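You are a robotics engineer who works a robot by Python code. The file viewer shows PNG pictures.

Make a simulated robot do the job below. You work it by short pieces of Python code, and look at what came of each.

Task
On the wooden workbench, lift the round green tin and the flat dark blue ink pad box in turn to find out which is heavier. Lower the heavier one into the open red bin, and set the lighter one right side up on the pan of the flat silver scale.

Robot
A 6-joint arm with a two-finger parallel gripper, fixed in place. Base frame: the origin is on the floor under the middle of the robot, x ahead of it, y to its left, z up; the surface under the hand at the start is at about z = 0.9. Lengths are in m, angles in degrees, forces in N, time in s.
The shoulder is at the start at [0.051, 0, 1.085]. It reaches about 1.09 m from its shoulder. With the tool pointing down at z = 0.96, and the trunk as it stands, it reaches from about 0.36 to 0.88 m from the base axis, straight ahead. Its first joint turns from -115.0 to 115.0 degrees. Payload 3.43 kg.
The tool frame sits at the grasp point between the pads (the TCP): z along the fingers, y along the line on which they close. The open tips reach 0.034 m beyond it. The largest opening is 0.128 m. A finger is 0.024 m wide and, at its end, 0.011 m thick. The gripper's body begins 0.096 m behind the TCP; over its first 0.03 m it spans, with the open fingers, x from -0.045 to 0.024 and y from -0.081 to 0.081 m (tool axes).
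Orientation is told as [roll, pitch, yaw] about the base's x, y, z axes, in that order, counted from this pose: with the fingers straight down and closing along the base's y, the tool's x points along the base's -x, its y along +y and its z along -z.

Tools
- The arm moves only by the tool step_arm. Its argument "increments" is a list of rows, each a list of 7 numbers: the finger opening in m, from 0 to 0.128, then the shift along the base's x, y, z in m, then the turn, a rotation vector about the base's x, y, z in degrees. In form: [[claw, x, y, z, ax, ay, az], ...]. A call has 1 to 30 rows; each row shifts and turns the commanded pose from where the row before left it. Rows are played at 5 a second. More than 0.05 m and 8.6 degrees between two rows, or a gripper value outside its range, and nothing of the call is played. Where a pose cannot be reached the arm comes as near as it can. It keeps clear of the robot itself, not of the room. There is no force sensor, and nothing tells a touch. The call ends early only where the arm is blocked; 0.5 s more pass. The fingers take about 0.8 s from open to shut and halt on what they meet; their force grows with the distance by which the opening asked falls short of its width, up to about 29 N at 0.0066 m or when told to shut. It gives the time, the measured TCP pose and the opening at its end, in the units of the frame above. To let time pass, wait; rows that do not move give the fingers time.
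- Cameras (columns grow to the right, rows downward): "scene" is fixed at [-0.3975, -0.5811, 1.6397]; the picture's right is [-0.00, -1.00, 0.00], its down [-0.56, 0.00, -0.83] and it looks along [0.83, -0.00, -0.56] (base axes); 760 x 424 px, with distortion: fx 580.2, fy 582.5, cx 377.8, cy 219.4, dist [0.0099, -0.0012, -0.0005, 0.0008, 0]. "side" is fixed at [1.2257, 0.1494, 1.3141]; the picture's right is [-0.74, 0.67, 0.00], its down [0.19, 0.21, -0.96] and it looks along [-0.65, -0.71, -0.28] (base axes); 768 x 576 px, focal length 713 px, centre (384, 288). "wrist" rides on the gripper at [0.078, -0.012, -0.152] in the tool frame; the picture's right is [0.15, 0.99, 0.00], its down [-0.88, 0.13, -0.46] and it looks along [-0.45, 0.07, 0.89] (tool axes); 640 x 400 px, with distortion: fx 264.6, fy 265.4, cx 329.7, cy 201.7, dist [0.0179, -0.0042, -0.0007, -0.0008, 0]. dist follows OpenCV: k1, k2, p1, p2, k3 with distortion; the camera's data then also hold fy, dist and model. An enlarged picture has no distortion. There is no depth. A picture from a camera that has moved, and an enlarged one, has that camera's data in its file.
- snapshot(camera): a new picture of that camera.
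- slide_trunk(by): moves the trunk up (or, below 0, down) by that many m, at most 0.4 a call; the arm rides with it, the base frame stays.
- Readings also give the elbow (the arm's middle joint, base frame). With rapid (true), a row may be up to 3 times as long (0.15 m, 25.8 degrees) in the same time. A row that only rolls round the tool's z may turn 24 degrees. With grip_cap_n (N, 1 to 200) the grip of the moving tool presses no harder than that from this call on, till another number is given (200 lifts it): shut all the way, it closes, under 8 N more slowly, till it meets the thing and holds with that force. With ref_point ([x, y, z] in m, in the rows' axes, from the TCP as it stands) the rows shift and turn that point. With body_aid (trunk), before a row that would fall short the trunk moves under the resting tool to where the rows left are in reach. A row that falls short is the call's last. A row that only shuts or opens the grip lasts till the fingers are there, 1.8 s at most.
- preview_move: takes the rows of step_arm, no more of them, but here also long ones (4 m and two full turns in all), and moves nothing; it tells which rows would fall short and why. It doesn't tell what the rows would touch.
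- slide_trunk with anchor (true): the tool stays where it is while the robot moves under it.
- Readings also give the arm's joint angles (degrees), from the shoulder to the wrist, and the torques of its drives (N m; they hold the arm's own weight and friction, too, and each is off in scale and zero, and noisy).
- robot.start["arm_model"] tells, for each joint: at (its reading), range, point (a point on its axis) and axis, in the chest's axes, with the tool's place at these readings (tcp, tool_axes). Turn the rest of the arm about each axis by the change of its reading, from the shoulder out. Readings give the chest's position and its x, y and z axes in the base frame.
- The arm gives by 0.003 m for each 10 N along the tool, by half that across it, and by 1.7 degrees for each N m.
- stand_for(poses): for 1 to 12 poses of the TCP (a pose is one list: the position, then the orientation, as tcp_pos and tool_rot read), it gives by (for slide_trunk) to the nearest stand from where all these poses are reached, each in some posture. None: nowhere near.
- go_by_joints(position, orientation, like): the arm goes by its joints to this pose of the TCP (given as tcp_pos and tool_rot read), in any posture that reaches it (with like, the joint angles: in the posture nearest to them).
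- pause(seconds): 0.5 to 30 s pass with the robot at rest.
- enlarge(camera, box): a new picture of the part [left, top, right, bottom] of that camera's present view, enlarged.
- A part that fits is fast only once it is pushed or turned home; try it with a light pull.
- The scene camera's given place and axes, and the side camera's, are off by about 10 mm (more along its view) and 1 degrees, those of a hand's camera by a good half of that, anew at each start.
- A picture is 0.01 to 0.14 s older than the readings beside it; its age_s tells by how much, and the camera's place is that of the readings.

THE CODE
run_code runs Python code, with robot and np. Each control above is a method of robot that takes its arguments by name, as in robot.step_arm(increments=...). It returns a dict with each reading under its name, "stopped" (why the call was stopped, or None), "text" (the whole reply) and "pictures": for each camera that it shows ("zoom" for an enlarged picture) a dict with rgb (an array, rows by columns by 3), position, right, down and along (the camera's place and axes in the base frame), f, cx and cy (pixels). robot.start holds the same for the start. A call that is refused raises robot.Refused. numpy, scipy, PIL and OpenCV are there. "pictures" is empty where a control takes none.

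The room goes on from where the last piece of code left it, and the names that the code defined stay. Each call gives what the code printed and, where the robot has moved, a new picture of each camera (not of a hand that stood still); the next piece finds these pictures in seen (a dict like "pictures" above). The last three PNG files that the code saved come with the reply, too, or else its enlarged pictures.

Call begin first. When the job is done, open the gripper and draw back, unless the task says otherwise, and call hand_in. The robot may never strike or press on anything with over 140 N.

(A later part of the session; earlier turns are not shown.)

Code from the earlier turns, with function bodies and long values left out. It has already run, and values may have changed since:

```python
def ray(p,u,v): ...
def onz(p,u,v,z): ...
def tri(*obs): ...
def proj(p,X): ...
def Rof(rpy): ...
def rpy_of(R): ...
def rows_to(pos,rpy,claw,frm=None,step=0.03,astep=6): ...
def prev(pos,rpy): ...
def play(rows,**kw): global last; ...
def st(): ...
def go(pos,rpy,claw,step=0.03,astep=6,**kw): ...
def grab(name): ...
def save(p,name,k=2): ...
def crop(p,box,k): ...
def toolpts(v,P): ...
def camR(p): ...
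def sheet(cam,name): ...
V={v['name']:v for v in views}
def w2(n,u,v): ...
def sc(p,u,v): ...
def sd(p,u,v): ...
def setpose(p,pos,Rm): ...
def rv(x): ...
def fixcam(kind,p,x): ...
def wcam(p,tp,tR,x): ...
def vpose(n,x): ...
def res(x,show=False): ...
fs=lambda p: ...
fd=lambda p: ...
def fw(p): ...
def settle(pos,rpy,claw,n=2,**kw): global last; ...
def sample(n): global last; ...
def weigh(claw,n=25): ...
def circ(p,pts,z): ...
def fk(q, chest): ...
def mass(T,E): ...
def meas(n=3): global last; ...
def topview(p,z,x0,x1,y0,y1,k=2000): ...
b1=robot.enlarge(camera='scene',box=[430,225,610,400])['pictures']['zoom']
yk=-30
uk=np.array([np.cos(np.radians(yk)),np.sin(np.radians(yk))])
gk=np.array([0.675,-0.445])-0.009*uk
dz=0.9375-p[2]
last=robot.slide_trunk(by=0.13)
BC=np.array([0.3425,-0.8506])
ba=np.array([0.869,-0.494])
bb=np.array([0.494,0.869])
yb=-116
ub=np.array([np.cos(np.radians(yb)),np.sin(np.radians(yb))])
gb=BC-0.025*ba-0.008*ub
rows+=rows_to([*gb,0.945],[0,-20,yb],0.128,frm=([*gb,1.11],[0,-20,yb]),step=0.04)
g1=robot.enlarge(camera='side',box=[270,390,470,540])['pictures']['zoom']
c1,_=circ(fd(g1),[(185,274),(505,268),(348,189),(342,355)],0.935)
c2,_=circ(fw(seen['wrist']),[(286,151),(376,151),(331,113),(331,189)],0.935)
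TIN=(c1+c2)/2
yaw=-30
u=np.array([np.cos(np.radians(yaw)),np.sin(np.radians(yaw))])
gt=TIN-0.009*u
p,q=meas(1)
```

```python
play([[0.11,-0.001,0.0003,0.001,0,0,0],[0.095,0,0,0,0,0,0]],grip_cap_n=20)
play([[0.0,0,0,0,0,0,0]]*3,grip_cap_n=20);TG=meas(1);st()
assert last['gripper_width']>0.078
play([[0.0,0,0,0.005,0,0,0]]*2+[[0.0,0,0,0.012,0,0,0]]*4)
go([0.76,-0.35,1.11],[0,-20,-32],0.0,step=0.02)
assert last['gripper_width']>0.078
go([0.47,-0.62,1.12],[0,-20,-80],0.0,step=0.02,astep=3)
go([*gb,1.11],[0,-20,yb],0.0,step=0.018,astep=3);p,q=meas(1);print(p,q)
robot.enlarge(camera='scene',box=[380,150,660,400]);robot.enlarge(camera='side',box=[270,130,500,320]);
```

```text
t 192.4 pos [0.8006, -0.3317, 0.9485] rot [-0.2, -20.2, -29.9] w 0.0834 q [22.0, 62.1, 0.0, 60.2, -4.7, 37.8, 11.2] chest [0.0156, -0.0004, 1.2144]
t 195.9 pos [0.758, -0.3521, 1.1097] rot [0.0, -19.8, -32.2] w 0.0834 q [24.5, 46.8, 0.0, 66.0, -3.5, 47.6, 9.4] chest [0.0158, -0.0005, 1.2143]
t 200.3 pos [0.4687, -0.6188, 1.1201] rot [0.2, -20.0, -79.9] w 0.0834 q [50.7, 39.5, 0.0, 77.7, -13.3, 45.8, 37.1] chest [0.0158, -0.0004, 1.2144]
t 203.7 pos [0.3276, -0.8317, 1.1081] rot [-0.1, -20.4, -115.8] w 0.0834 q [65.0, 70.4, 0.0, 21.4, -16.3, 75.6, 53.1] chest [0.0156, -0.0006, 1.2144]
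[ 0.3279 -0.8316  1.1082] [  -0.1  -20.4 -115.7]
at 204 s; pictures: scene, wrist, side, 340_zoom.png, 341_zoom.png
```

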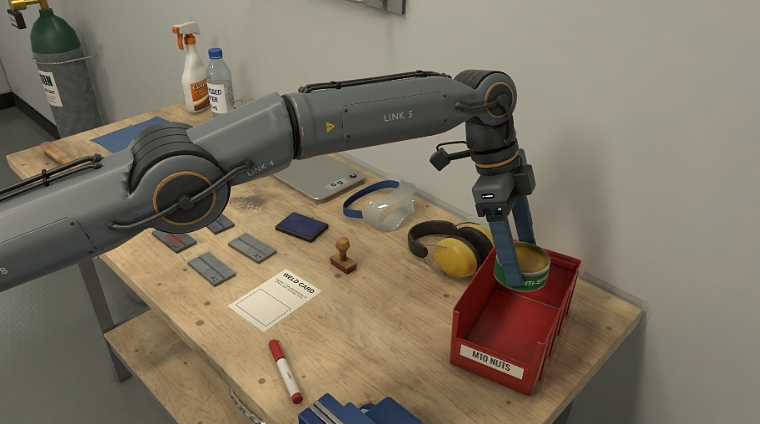

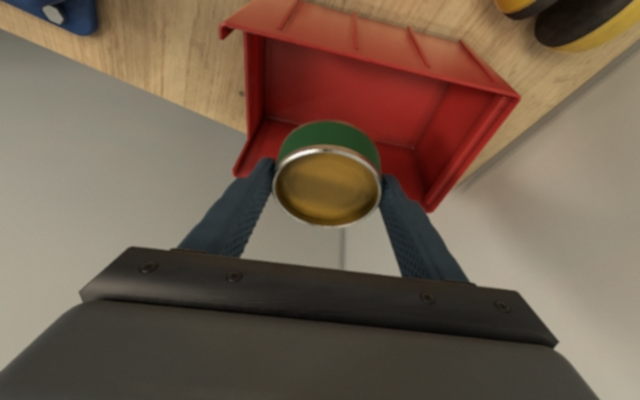

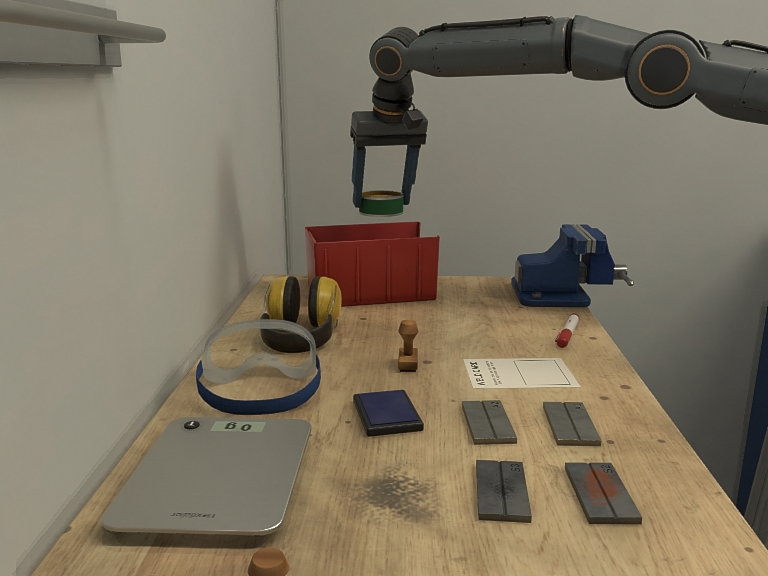

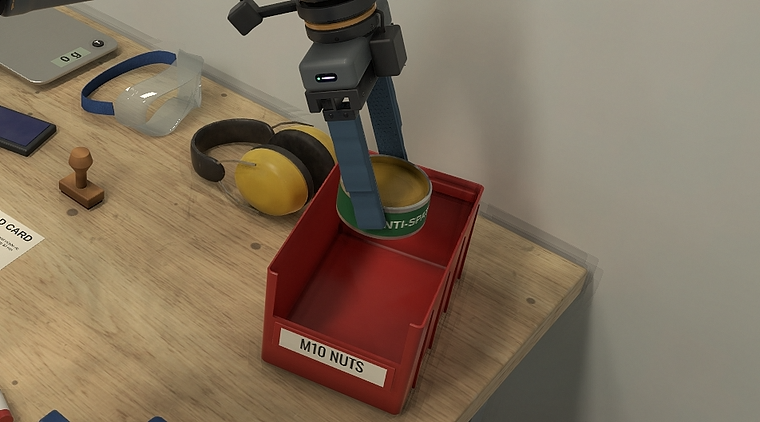

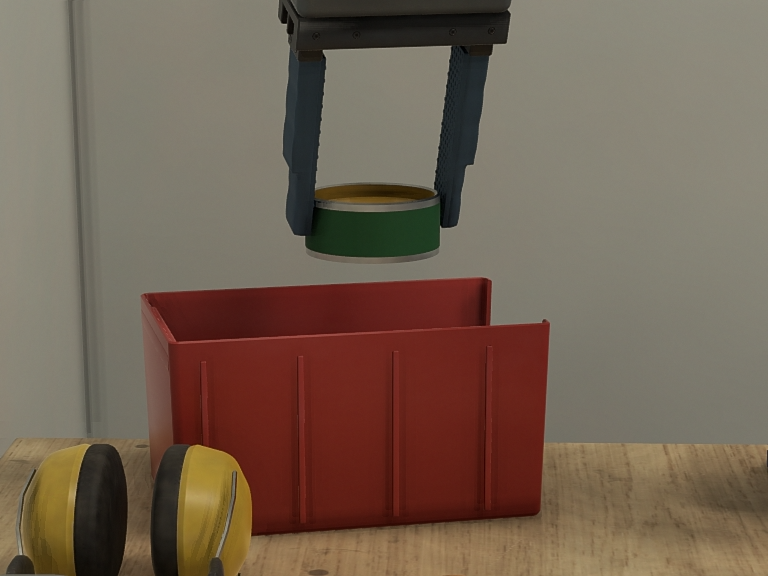

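```python
w=fw(seen['wrist'])
for n,(u_,v_) in dict(FL=(220,24),BL=(521,97),BR=(429,212),FR=(233,174)).items():
    P=onz(w,u_,v_,1.023);print(n,P,'a',(P[:2]-BC)@ba,'b',(P[:2]-BC)@bb)
print('floor',tri((w,415,148),(fs(b1),474,201),(fw(V['B']['wrist']),309,193)))
print('floor',tri((fs(b1),324,153),(fw(V['B']['wrist']),361,175)))
print('tcp a,b',(p[:2]-BC)@ba,(p[:2]-BC)@bb)
go([*gb,1.05],[0,-20,yb],0.0,step=0.01);meas(1)
go([*gb,0.985],[0,-20,yb],0.0,step=0.008);p,q=meas(1);print(p,q,'tcp a,b',(p[:2]-BC)@ba,(p[:2]-BC)@bb,last['joint torques'])
robot.enlarge(camera='scene',box=[410,210,630,400]);robot.enlarge(camera='side',box=[280,160,480,320]);
```

```text
FL [ 0.278  -0.7313  1.023 ] a -0.11501078184845157 b 0.07179473337481034
BL [ 0.48   -0.8458  1.023 ] a 0.11710389543735938 b 0.07204323986845859
BR [ 0.405  -0.9716  1.023 ] a 0.1140984490926862 b -0.07426942680146438
FR [ 0.2066 -0.8546  1.023 ] a -0.11609580482342735 b -0.07057410073970359
floor (array([ 0.4041, -0.9554,  0.9139]), [0.0036792186908488713, 0.004340594209914108, 0.0027407057107819506])
floor (array([ 0.4434, -0.8469,  0.9327]), [0.009170655380580919, 0.009170655380581177])
tcp a,b -0.02207340000000001 0.009298600000000014
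t 205.9 pos [0.3229, -0.8309, 1.0516] rot [-0.3, -20.0, -116.2] w 0.0834 q [65.3, 70.4, 0.0, 29.1, -16.8, 68.6, 55.5] chest [0.0156, -0.0006, 1.2144]
t 208.6 pos [0.3261, -0.8308, 0.9845] rot [0.1, -19.6, -115.9] w 0.0834 q [65.3, 73.9, 0.0, 31.1, -16.8, 63.1, 56.6] chest [0.0156, -0.0006, 1.2144]
[ 0.326  -0.831   0.9842] [   0.1  -19.6 -115.9] tcp a,b -0.024020900000000043 0.008881400000000046 [0.69, -36.93, 0.29, -12.53, -0.29, -0.06, 0.26]
at 209 s; pictures: scene, wrist, side, 347_zoom.png, 348_zoom.png
```

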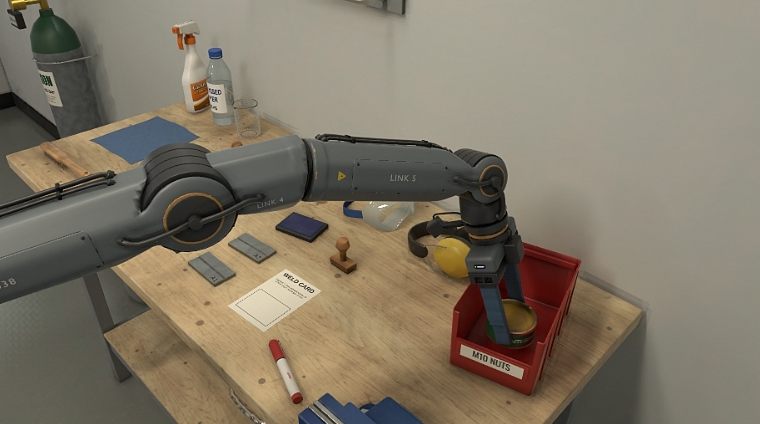

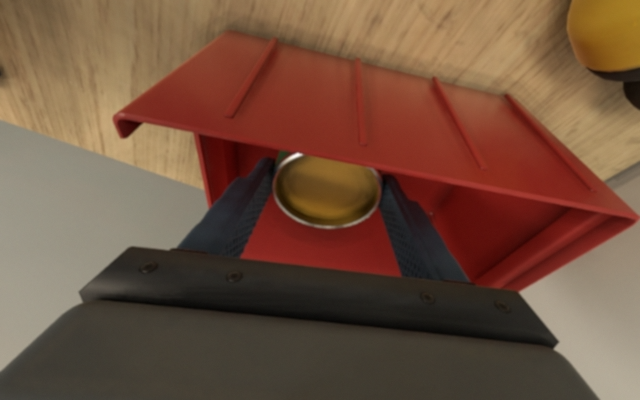

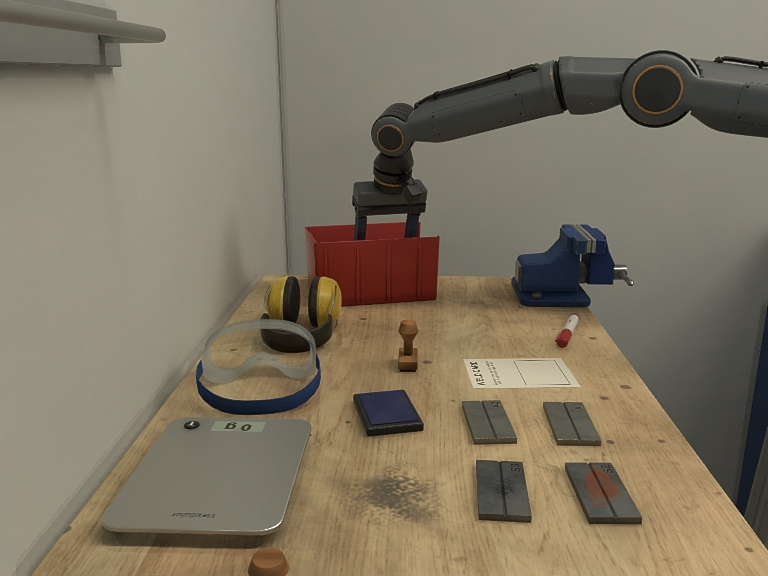

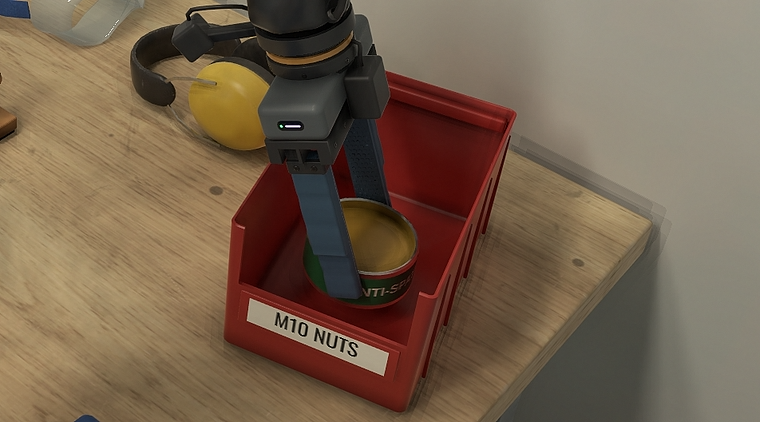

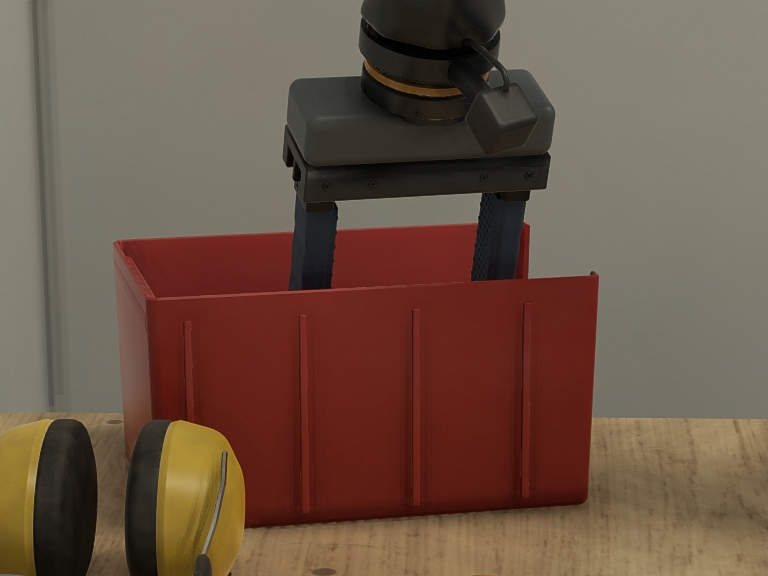

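```python
def touchdown(claw,zmin,step=0.0015,n=3,thr=1.5):
    T=sample(5);base=T.mean(0)
    P_,A_,tp,tR=fk(last['joint angles'],np.array(last['chest position']))
    J=np.array([A_[i]@np.cross(tp+tR@[0,0,0.03]-P_[i],[0,0,1.]) for i in range(7)])
    print('base',last['tcp_pos'],base,J)
    while last['tcp_pos'][2]>zmin:
        play([[claw,0,0,-step,0,0,0]]);T=sample(n).mean(0)
        f=-(T-base)[[1,3,5]]/J[[1,3,5]]
        print(last['tcp_pos'],'up force',np.round(f,1))
        if f[1]>thr and f[2]>thr*0.5 and f[0]>thr: return True
    return False
play([[0,0,0,-0.004,0,0,0]]*4)
print(touchdown(0.0,0.9495))
robot.enlarge(camera='scene',box=[430,260,600,400]);robot.enlarge(camera='side',box=[280,160,480,320]);
```

```text
base [0.3249, -0.8308, 0.9688] [  0.094 -37.414   0.248 -12.964  -0.37   -0.122   0.216] [ 0.     -0.8908  0.     -0.4749 -0.0695 -0.0518 -0.    ]
[0.3257, -0.8314, 0.9673] up force [0.2 0.5 0.4]
[0.3244, -0.8315, 0.9656] up force [-0.2  1.2 -0.2]
[0.3239, -0.8326, 0.9645] up force [-0.6  0.4 -1.2]
[0.325, -0.8326, 0.963] up force [-0.5  0.5  0.6]
[0.3265, -0.8306, 0.9614] up force [ 0.1  0.4 -0.4]
[0.3246, -0.8308, 0.9602] up force [-0.   0.4  0.3]
[0.3253, -0.831, 0.9577] up force [0.1 0.5 1.1]
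[0.3246, -0.8306, 0.9577] up force [0.  0.7 0.6]
[0.3258, -0.8309, 0.9567] up force [ 0.4  1.3 -0.8]
[0.3252, -0.8313, 0.9544] up force [-0.1  0.7  0. ]
[0.3246, -0.8297, 0.9527] up force [4.1 3.1 7.6]
True
at 235 s; pictures: scene, wrist, side, 400_zoom.png, 401_zoom.png
```

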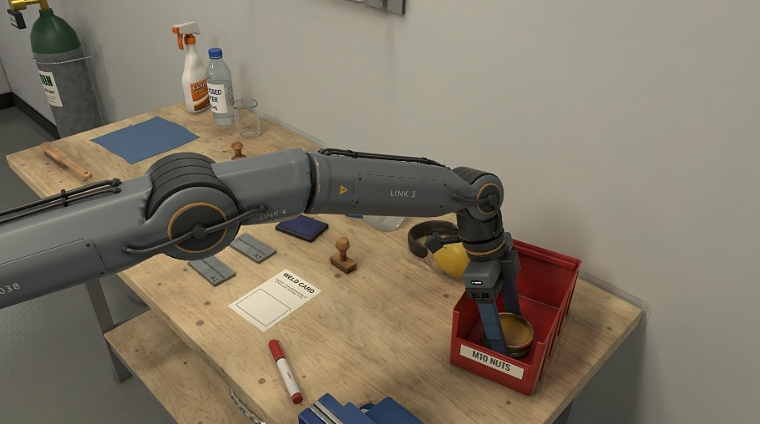

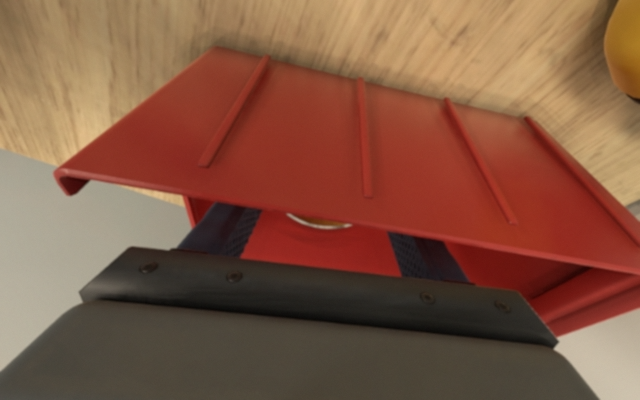

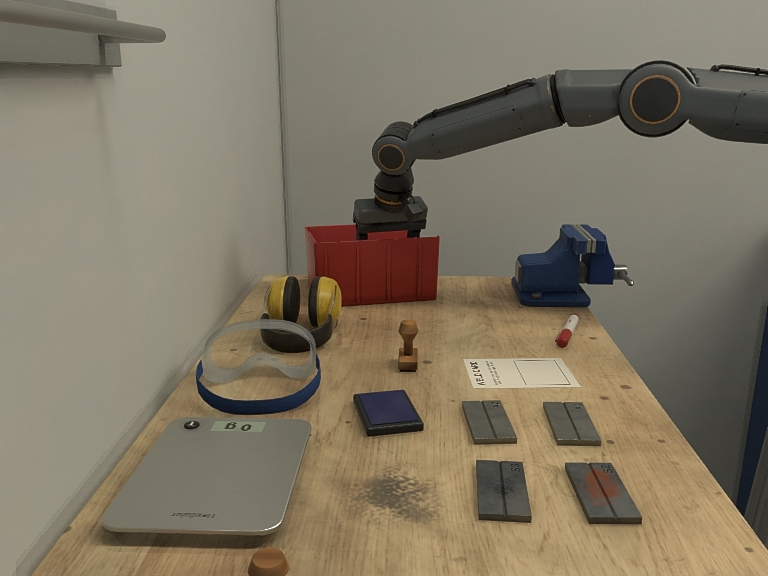

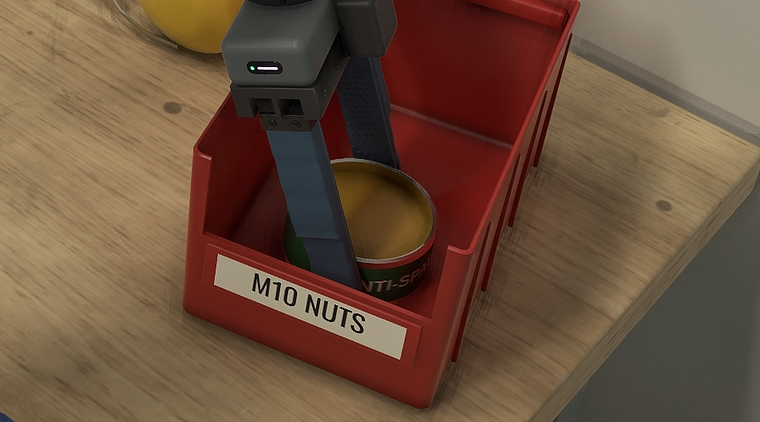

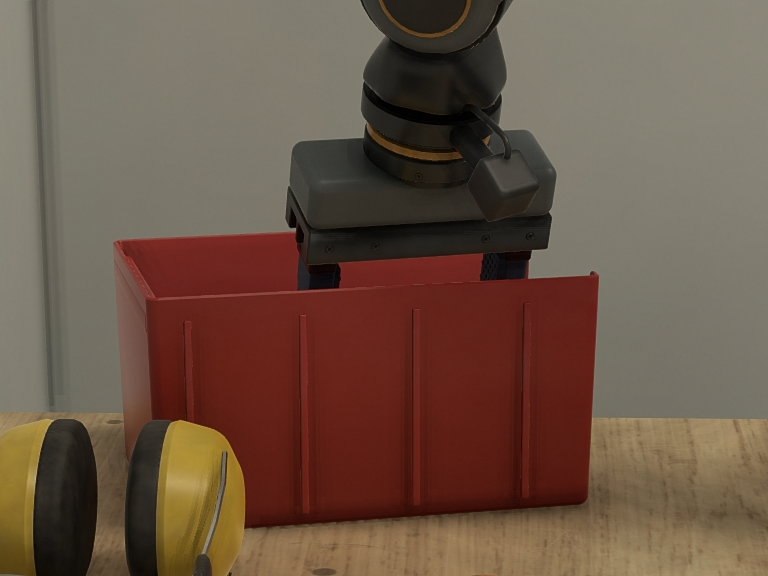

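```python
play([[0.088,0,0,0,0,0,0],[0.094,0,0,0,0,0,0],[0.10,0,0,0,0,0,0],[0.104,0,0,0,0,0,0],[0.104,0,0,0,0,0,0]]);meas(1);st()
assert last['gripper_width']>0.1
play([[0.104,0,0,0.005,0,0,0]]*4+[[0.104,0,0,0.012,0,0,0]]*11);meas(1);st()
robot.enlarge(camera='scene',box=[410,210,630,400]);
```

```text
t 237.3 pos [0.3249, -0.8313, 0.952] rot [-0.1, -19.6, -115.6] w 0.1035 q [65.3, 76.1, 0.0, 31.3, -17.3, 60.9, 57.3] chest [0.0156, -0.0005, 1.2144]
t 241.3 pos [0.3248, -0.8301, 1.1061] rot [-0.1, -19.6, -115.6] w 0.1035 q [65.3, 70.2, 0.0, 22.1, -15.6, 75.5, 52.7] chest [0.0156, -0.0005, 1.2144]
at 241 s; pictures: scene, wrist, side, 407_zoom.png
```

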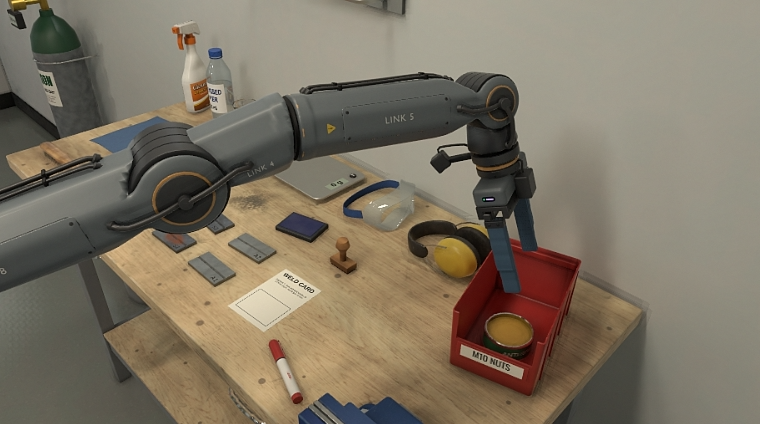

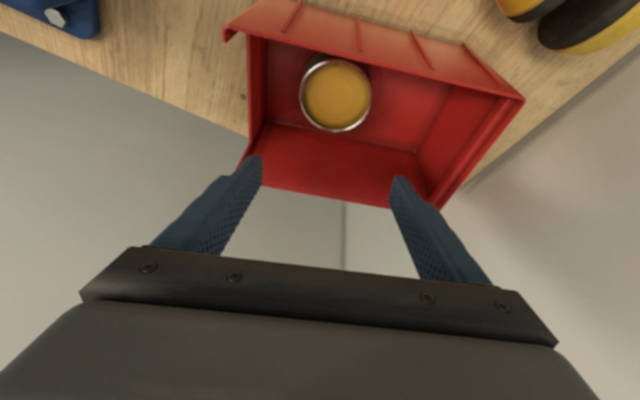

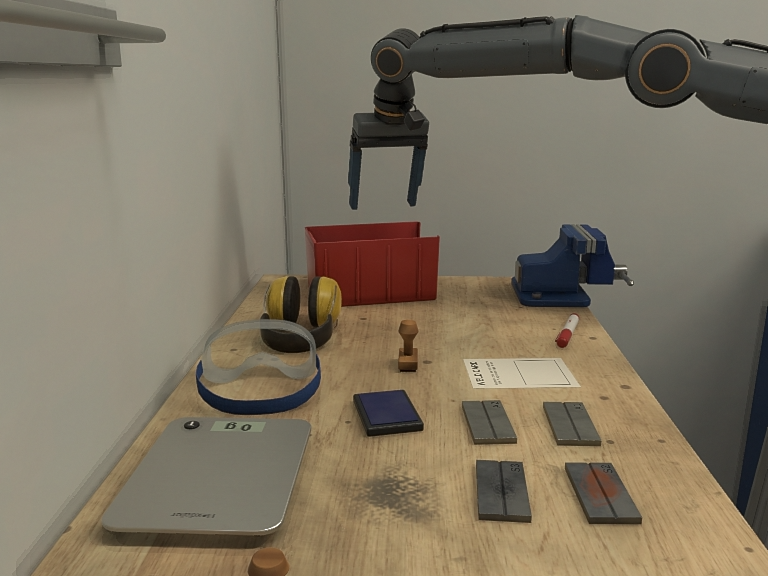

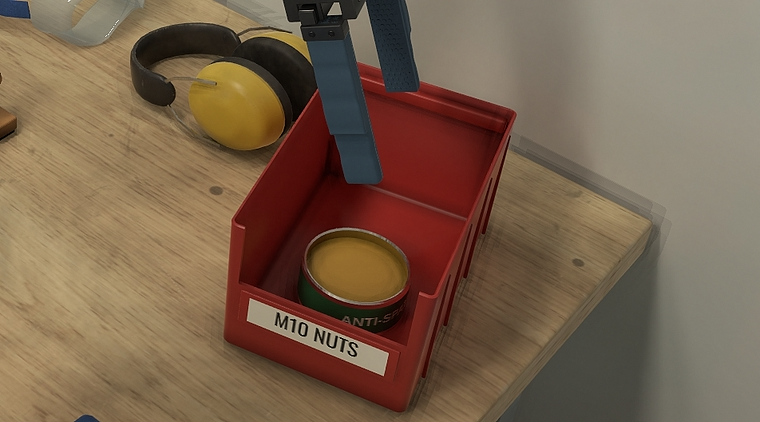

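```python
go([0.47,-0.62,1.16],[0,-20,-80],0.128,step=0.025,astep=4)
go([0.66,-0.43,1.22],[0,-25,-31],0.128,step=0.025,astep=4)
last=robot.slide_trunk(by=-0.13);st();meas(1)
go([0.655,-0.433,1.02],[0,-33,-30],0.128,step=0.015,astep=3);p,q=meas(1)
ys=-35;us=np.array([np.cos(np.radians(ys)),np.sin(np.radians(ys))])
gs=np.array([0.912,-0.442])-0.0115*us
rows=rows_to([*gs,1.01],[0,-33,ys],0.128,step=0.04)+[[0.128,0,0,-0.02,0,0,0]]*3
print(gs,robot.preview_move(increments=[[float(x) for x in r] for r in rows])['text'])
save(robot.snapshot(camera='wrist')['pictures']['wrist'],'w.png')
k1=robot.enlarge(camera='side',box=[330,360,450,450])['pictures']['zoom'];save(k1,'k1.png',1)
```

```text
t 243.9 pos [0.4714, -0.6203, 1.1606] rot [0.1, -20.1, -80.3] w 0.1277 q [50.4, 37.8, 0.0, 74.9, -12.7, 50.3, 36.6] chest [0.0157, -0.0005, 1.2144]
t 246.9 pos [0.6586, -0.4298, 1.2198] rot [0.2, -24.9, -30.8] w 0.1277 q [34.3, 32.1, 0.0, 77.2, 2.2, 45.8, -4.6] chest [0.0155, -0.0005, 1.2144]
t 249.0 pos [0.658, -0.4315, 1.0896] rot [0.3, -24.9, -30.9] w 0.1277 q [36.2, 28.3, 0.0, 83.7, 3.6, 43.2, -7.4] chest [0.05, 0.0004, 1.0858]
t 251.0 pos [0.6534, -0.4346, 1.0174] rot [-0.3, -33.4, -30.2] w 0.1277 q [36.8, 28.6, 0.0, 96.3, 9.1, 22.2, -14.0] chest [0.0499, 0.0005, 1.0858]
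[ 0.9026 -0.4354] every row is in reach
at 251 s; pictures: scene, wrist, side, w.png, k1.png
```

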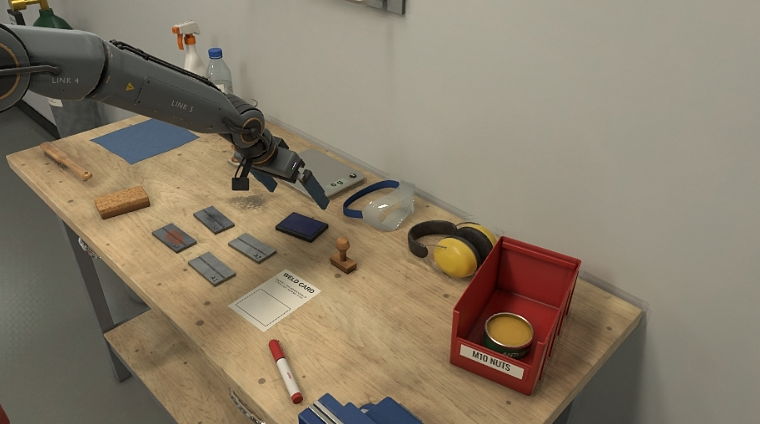

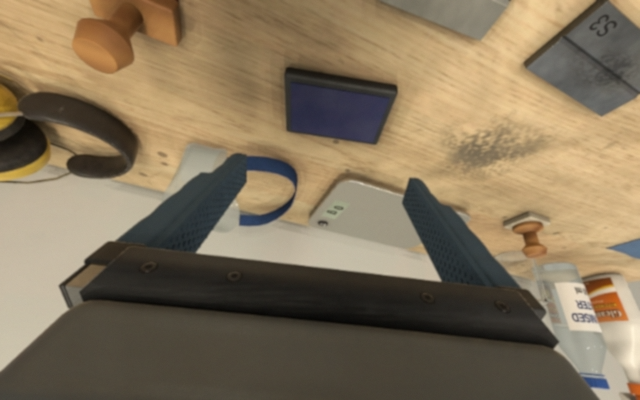

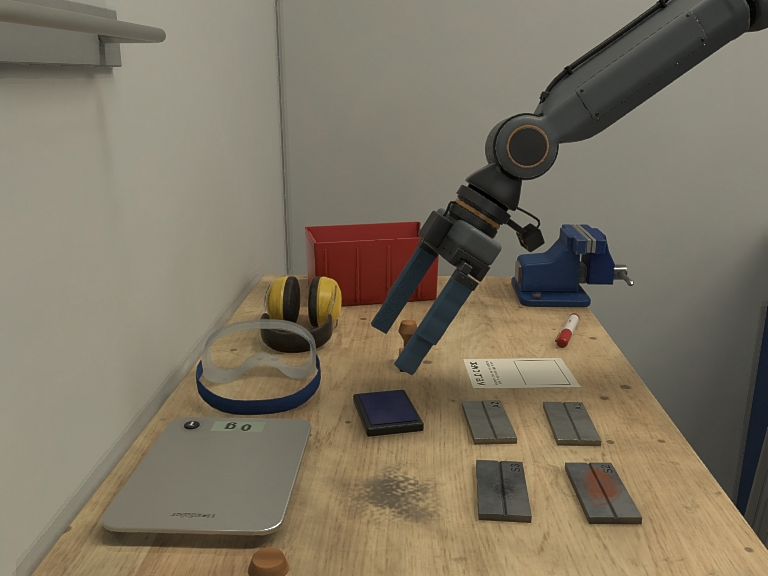

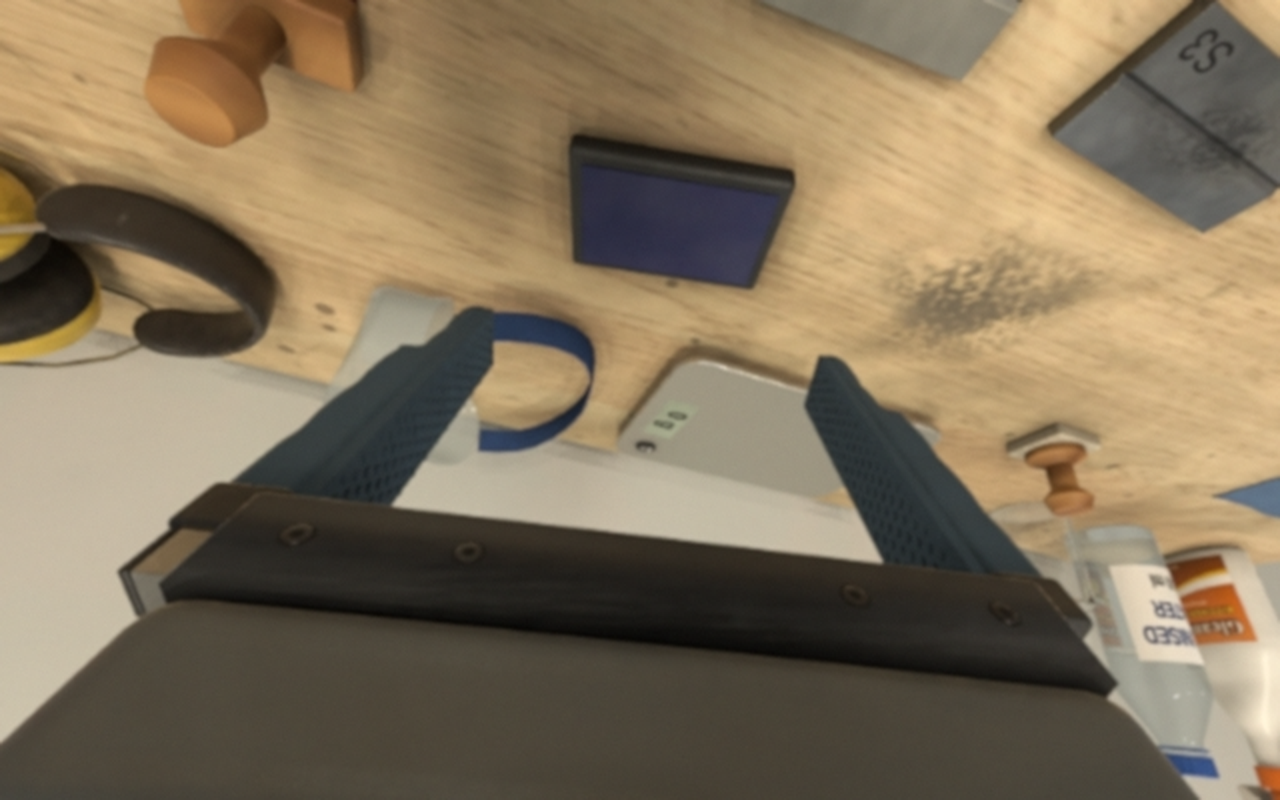

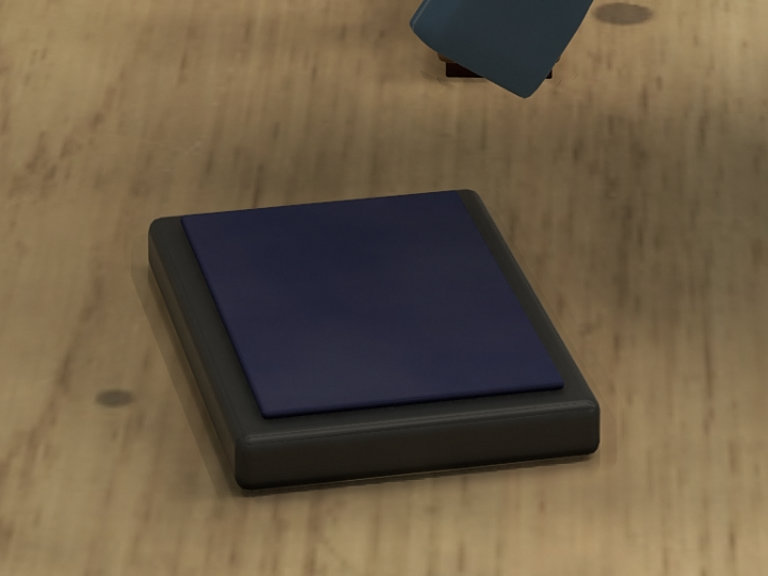

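```python
Cs=np.array([onz(fd(k1),a,b,0.912) for a,b in [(180,216),(457,190),(564,384),(263,414)]])
Cw=np.array([onz(fw(seen['wrist']),(a-.5)/2,(b-.5)/2,0.912) for a,b in [(581,262),(582,165),(781,196),(748,286)]])
for C in (Cs,Cw):
    d=(C[2]-C[1])+(C[3]-C[0]);print(C.mean(0),np.degrees(np.arctan2(d[1],d[0]))-90)
PAD=(Cs.mean(0)[:2]+Cw.mean(0)[:2])/2
yk=-30;gk=PAD-0.0115*uk;print(gk)
go([*gk,0.96],[0,-33,yk],0.128,step=0.01);meas(1)
go([*gk,0.943],[0,-33,yk],0.128,step=0.005);p,q=meas(1);print(p,q)
robot.enlarge(camera='side',box=[330,360,450,450]);robot.enlarge(camera='scene',box=[255,190,375,260]);
```

```text
[ 0.6743 -0.4435  0.912 ] -30.454237586414948
[ 0.6776 -0.4424  0.912 ] -29.780585626128463
[ 0.666  -0.4372]
t 253.0 pos [0.6684, -0.435, 0.9616] rot [0.4, -33.1, -30.1] w 0.1277 q [36.4, 34.1, 0.0, 95.9, 12.8, 17.4, -17.6] chest [0.0499, 0.0004, 1.0858]
t 254.8 pos [0.6644, -0.4376, 0.9425] rot [0.0, -32.7, -29.8] w 0.1277 q [36.6, 35.7, 0.0, 96.1, 13.3, 16.1, -18.6] chest [0.05, 0.0004, 1.0858]
[ 0.6644 -0.4375  0.9426] [  0.  -32.7 -29.8]
at 255 s; pictures: scene, wrist, side, 423_zoom.png, 424_zoom.png
```

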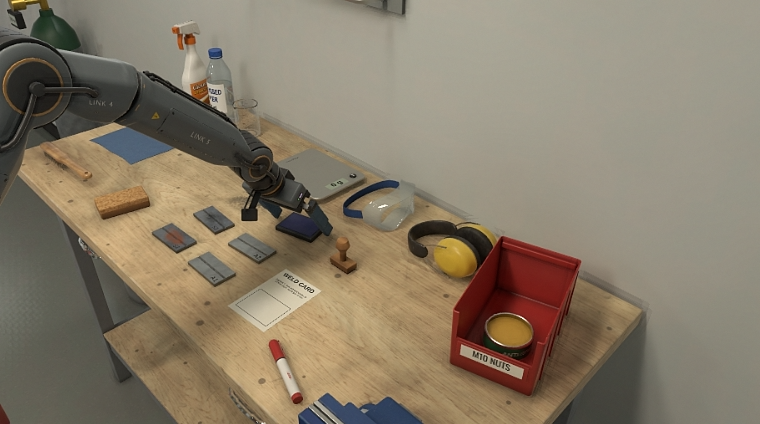

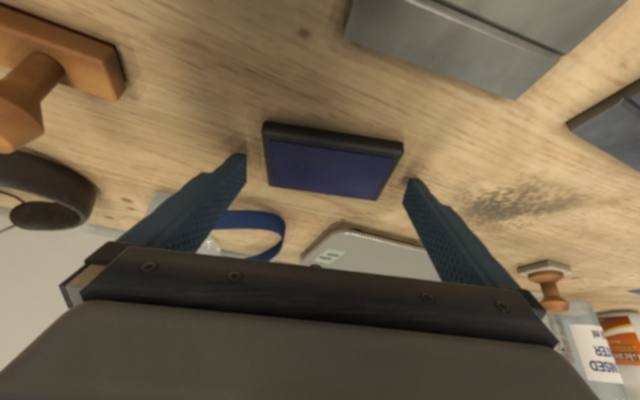

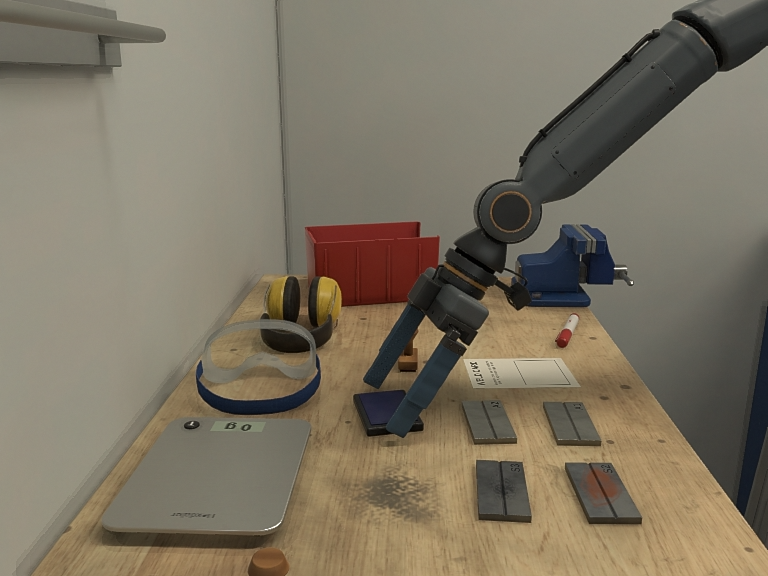

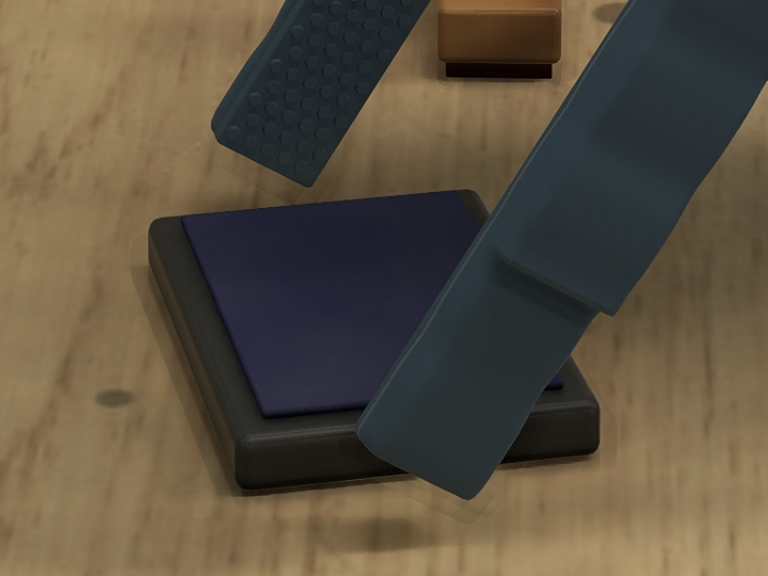

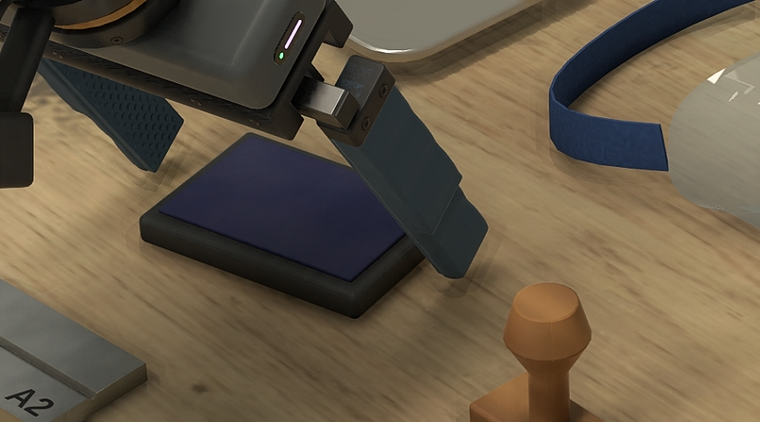

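```python
play([[0.128,0.0015,0.0026,-0.003,0,0,0],[0.12,0,0,-0.002,0,0,0]]);p,q=meas(1);print(p,q,last['joint torques'])
dz=np.clip(0.9358-p[2],-0.003,0.001)
play([[0.112,0,0,dz,0,0,0]]);p,q=meas(1);print(p,q,last['joint torques'])
play([[0.0,0,0,0,0,0,0]]*3,grip_cap_n=22);PG=meas(1);st()
robot.enlarge(camera='side',box=[330,360,450,450])
if last['gripper_width']>0.09:
    play([[0.0,0,0,0.003,0,0,0]]*3+[[0.0,0,0,0.007,0,0,0]]*3);meas(2);st()
robot.enlarge(camera='side',box=[330,350,450,440]);
```

```text
[ 0.666  -0.4344  0.9365] [  0.  -32.7 -29.8] [-0.06, -24.69, 0.44, -10.61, 0.35, -0.54, 0.21]
[ 0.666  -0.4346  0.9362] [  0.  -32.7 -29.8] [-0.76, -24.65, 0.06, -10.99, 0.23, -0.46, 0.26]
t 260.0 pos [0.6662, -0.4348, 0.9359] rot [0.0, -32.8, -29.8] w 0.0992 q [36.4, 36.1, 0.0, 96.3, 13.6, 15.4, -18.7] chest [0.0499, 0.0004, 1.0858]
t 262.7 pos [0.6673, -0.4347, 0.9672] rot [0.0, -32.7, -29.8] w 0.0992 q [36.3, 33.8, 0.0, 95.4, 11.2, 18.6, -16.1] chest [0.05, 0.0004, 1.0858]
at 263 s; pictures: scene, wrist, side, 432_zoom.png, 436_zoom.png
```

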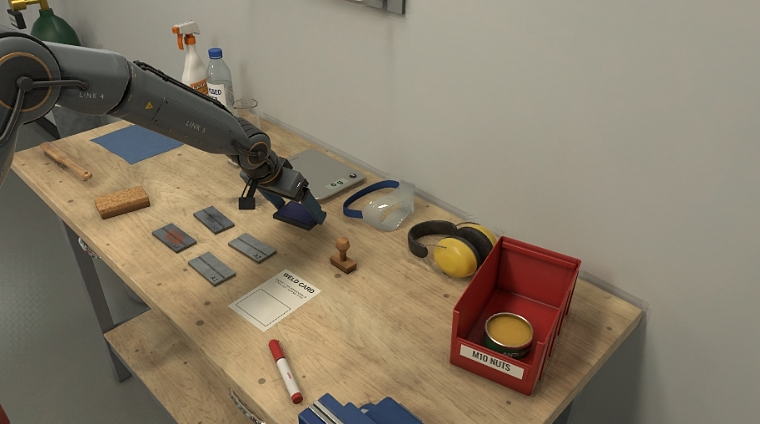

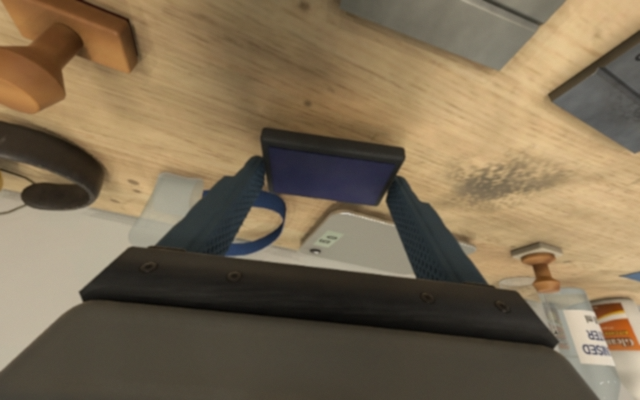

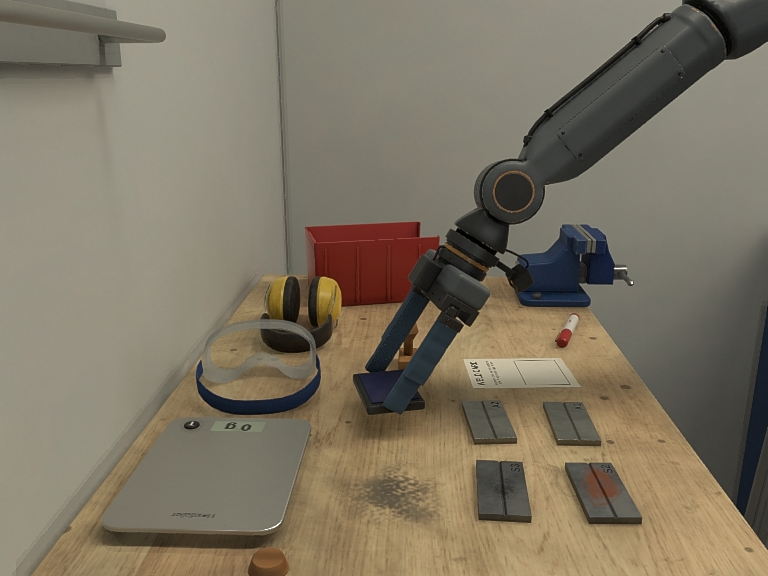

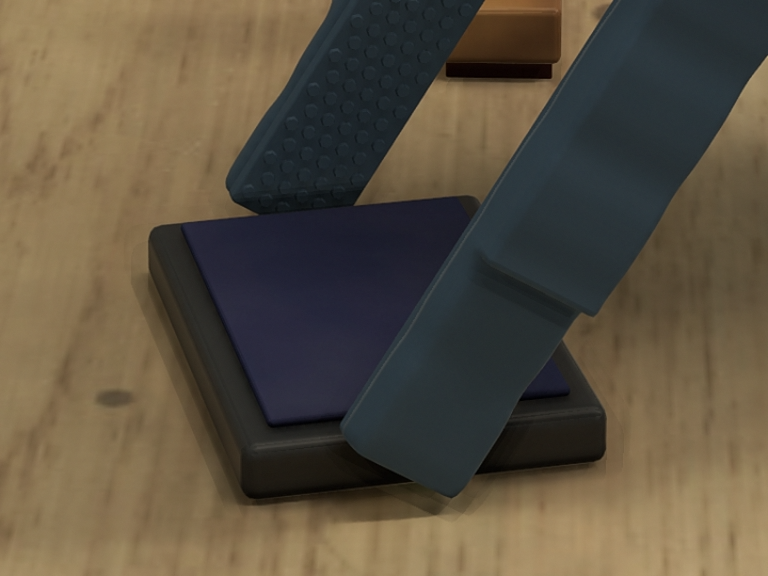

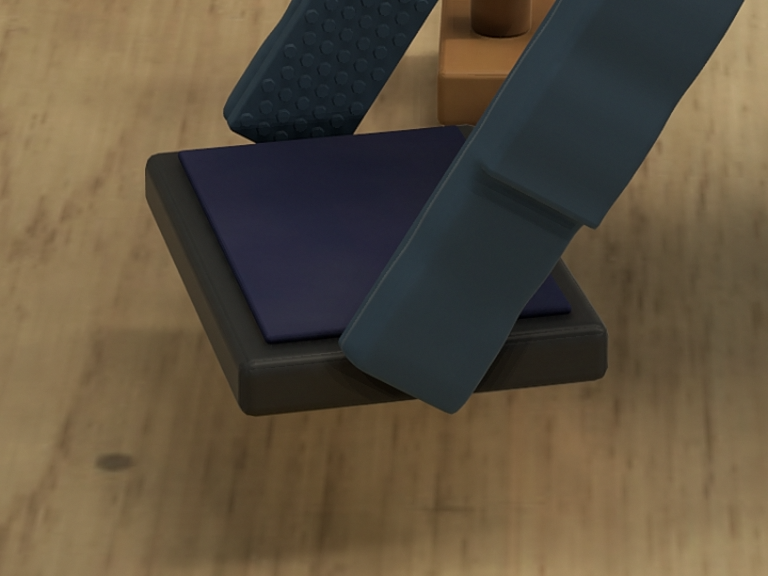

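```python
go([0.68,-0.435,1.005],[0,-32.7,-30],0.0,step=0.012)
go([*gs,1.0],[0,-32.7,ys],0.0,step=0.015,astep=2);meas(1)
go([*gs,0.972],[0,-32.7,ys],0.0,step=0.006);p,q=meas(1);print(p,q)
robot.enlarge(camera='side',box=[90,370,340,558]);robot.enlarge(camera='scene',box=[240,130,400,220]);
```

```text
t 263.9 pos [0.68, -0.4369, 1.0034] rot [-0.1, -32.8, -30.2] w 0.0992 q [35.7, 32.3, 0.0, 91.8, 7.3, 23.4, -11.3] chest [0.05, 0.0004, 1.0857]
t 267.5 pos [0.9021, -0.4335, 1.0002] rot [0.2, -32.5, -34.9] w 0.0992 q [25.8, 65.5, 0.0, 31.4, -5.9, 51.1, 11.3] chest [0.0501, 0.0004, 1.0858]
t 269.3 pos [0.9017, -0.4364, 0.9739] rot [-0.4, -32.6, -35.0] w 0.0992 q [25.8, 66.6, 0.0, 33.0, -7.0, 48.3, 12.5] chest [0.05, 0.0004, 1.0857]
[ 0.9016 -0.4363  0.974 ] [ -0.3 -32.6 -35. ]
at 270 s; pictures: scene, wrist, side, 443_zoom.png, 444_zoom.png
```

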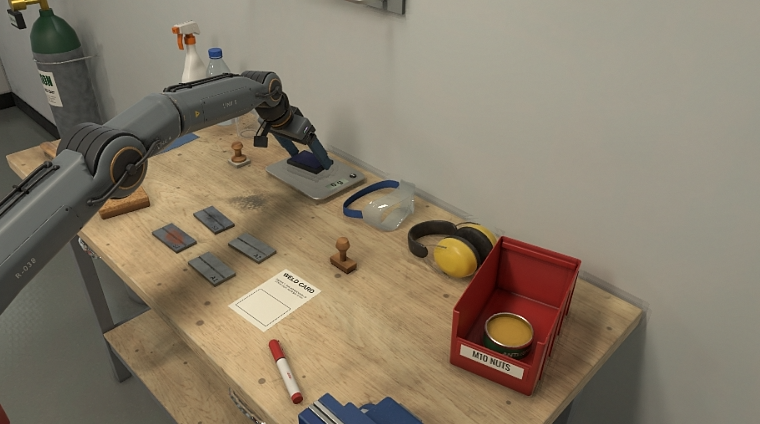

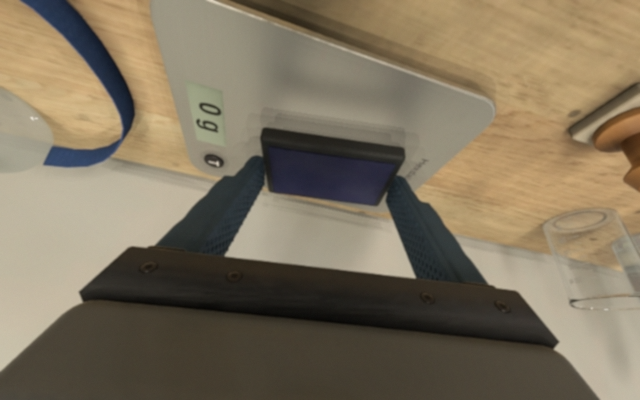

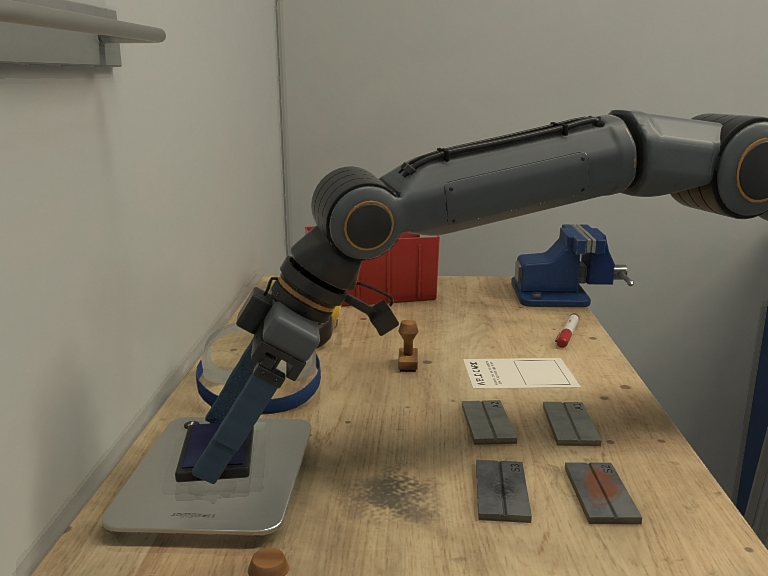

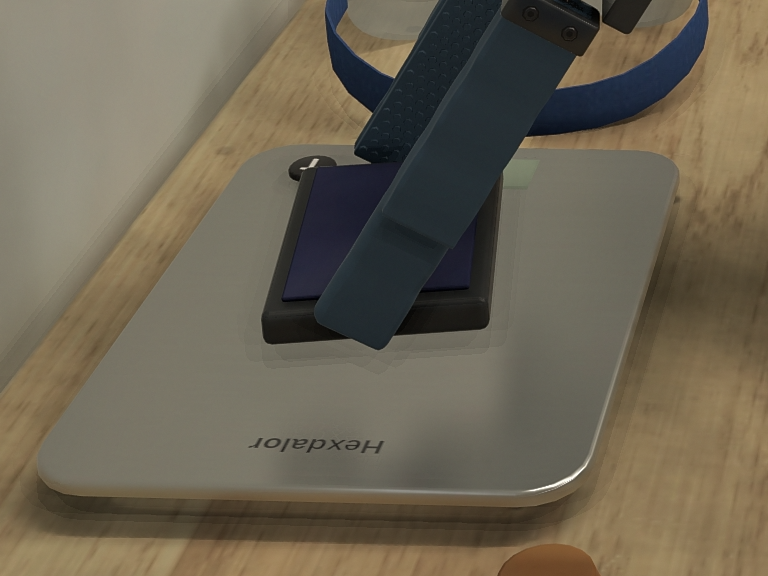

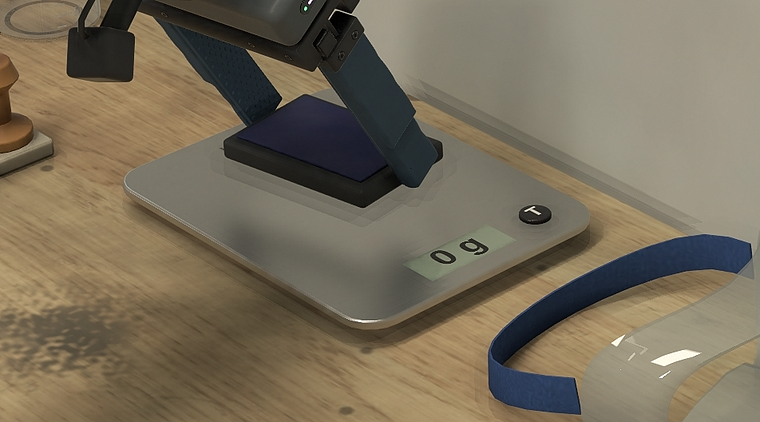

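```python
play([[0,0,0,-0.0033,0,0,0]]*4)
print(touchdown(0.0,0.9535,step=0.001,thr=1.0))
robot.enlarge(camera='side',box=[90,370,340,558]);robot.enlarge(camera='scene',box=[240,130,400,220]);
```

```text
base [0.9005, -0.4367, 0.9573] [  0.034 -36.238   0.252 -12.728  -0.008  -0.558   0.272] [ 0.0001 -0.9711  0.     -0.5694 -0.0252 -0.1478 -0.    ]
[0.9012, -0.4337, 0.9585] up force [ 0.2 -0.8 -0.1]
[0.9016, -0.4345, 0.9581] up force [ 0.  -0.8 -0.1]
[0.9026, -0.4365, 0.9573] up force [ 0.4 -0.9  0.1]
[0.9019, -0.4359, 0.9554] up force [ 0.1 -1.  -0.2]
[0.9021, -0.436, 0.955] up force [-0.  -0.6  0.3]
[0.9024, -0.4352, 0.9548] up force [3.5 3.3 3.5]
True
at 285 s; pictures: scene, wrist, side, 476_zoom.png, 477_zoom.png
```

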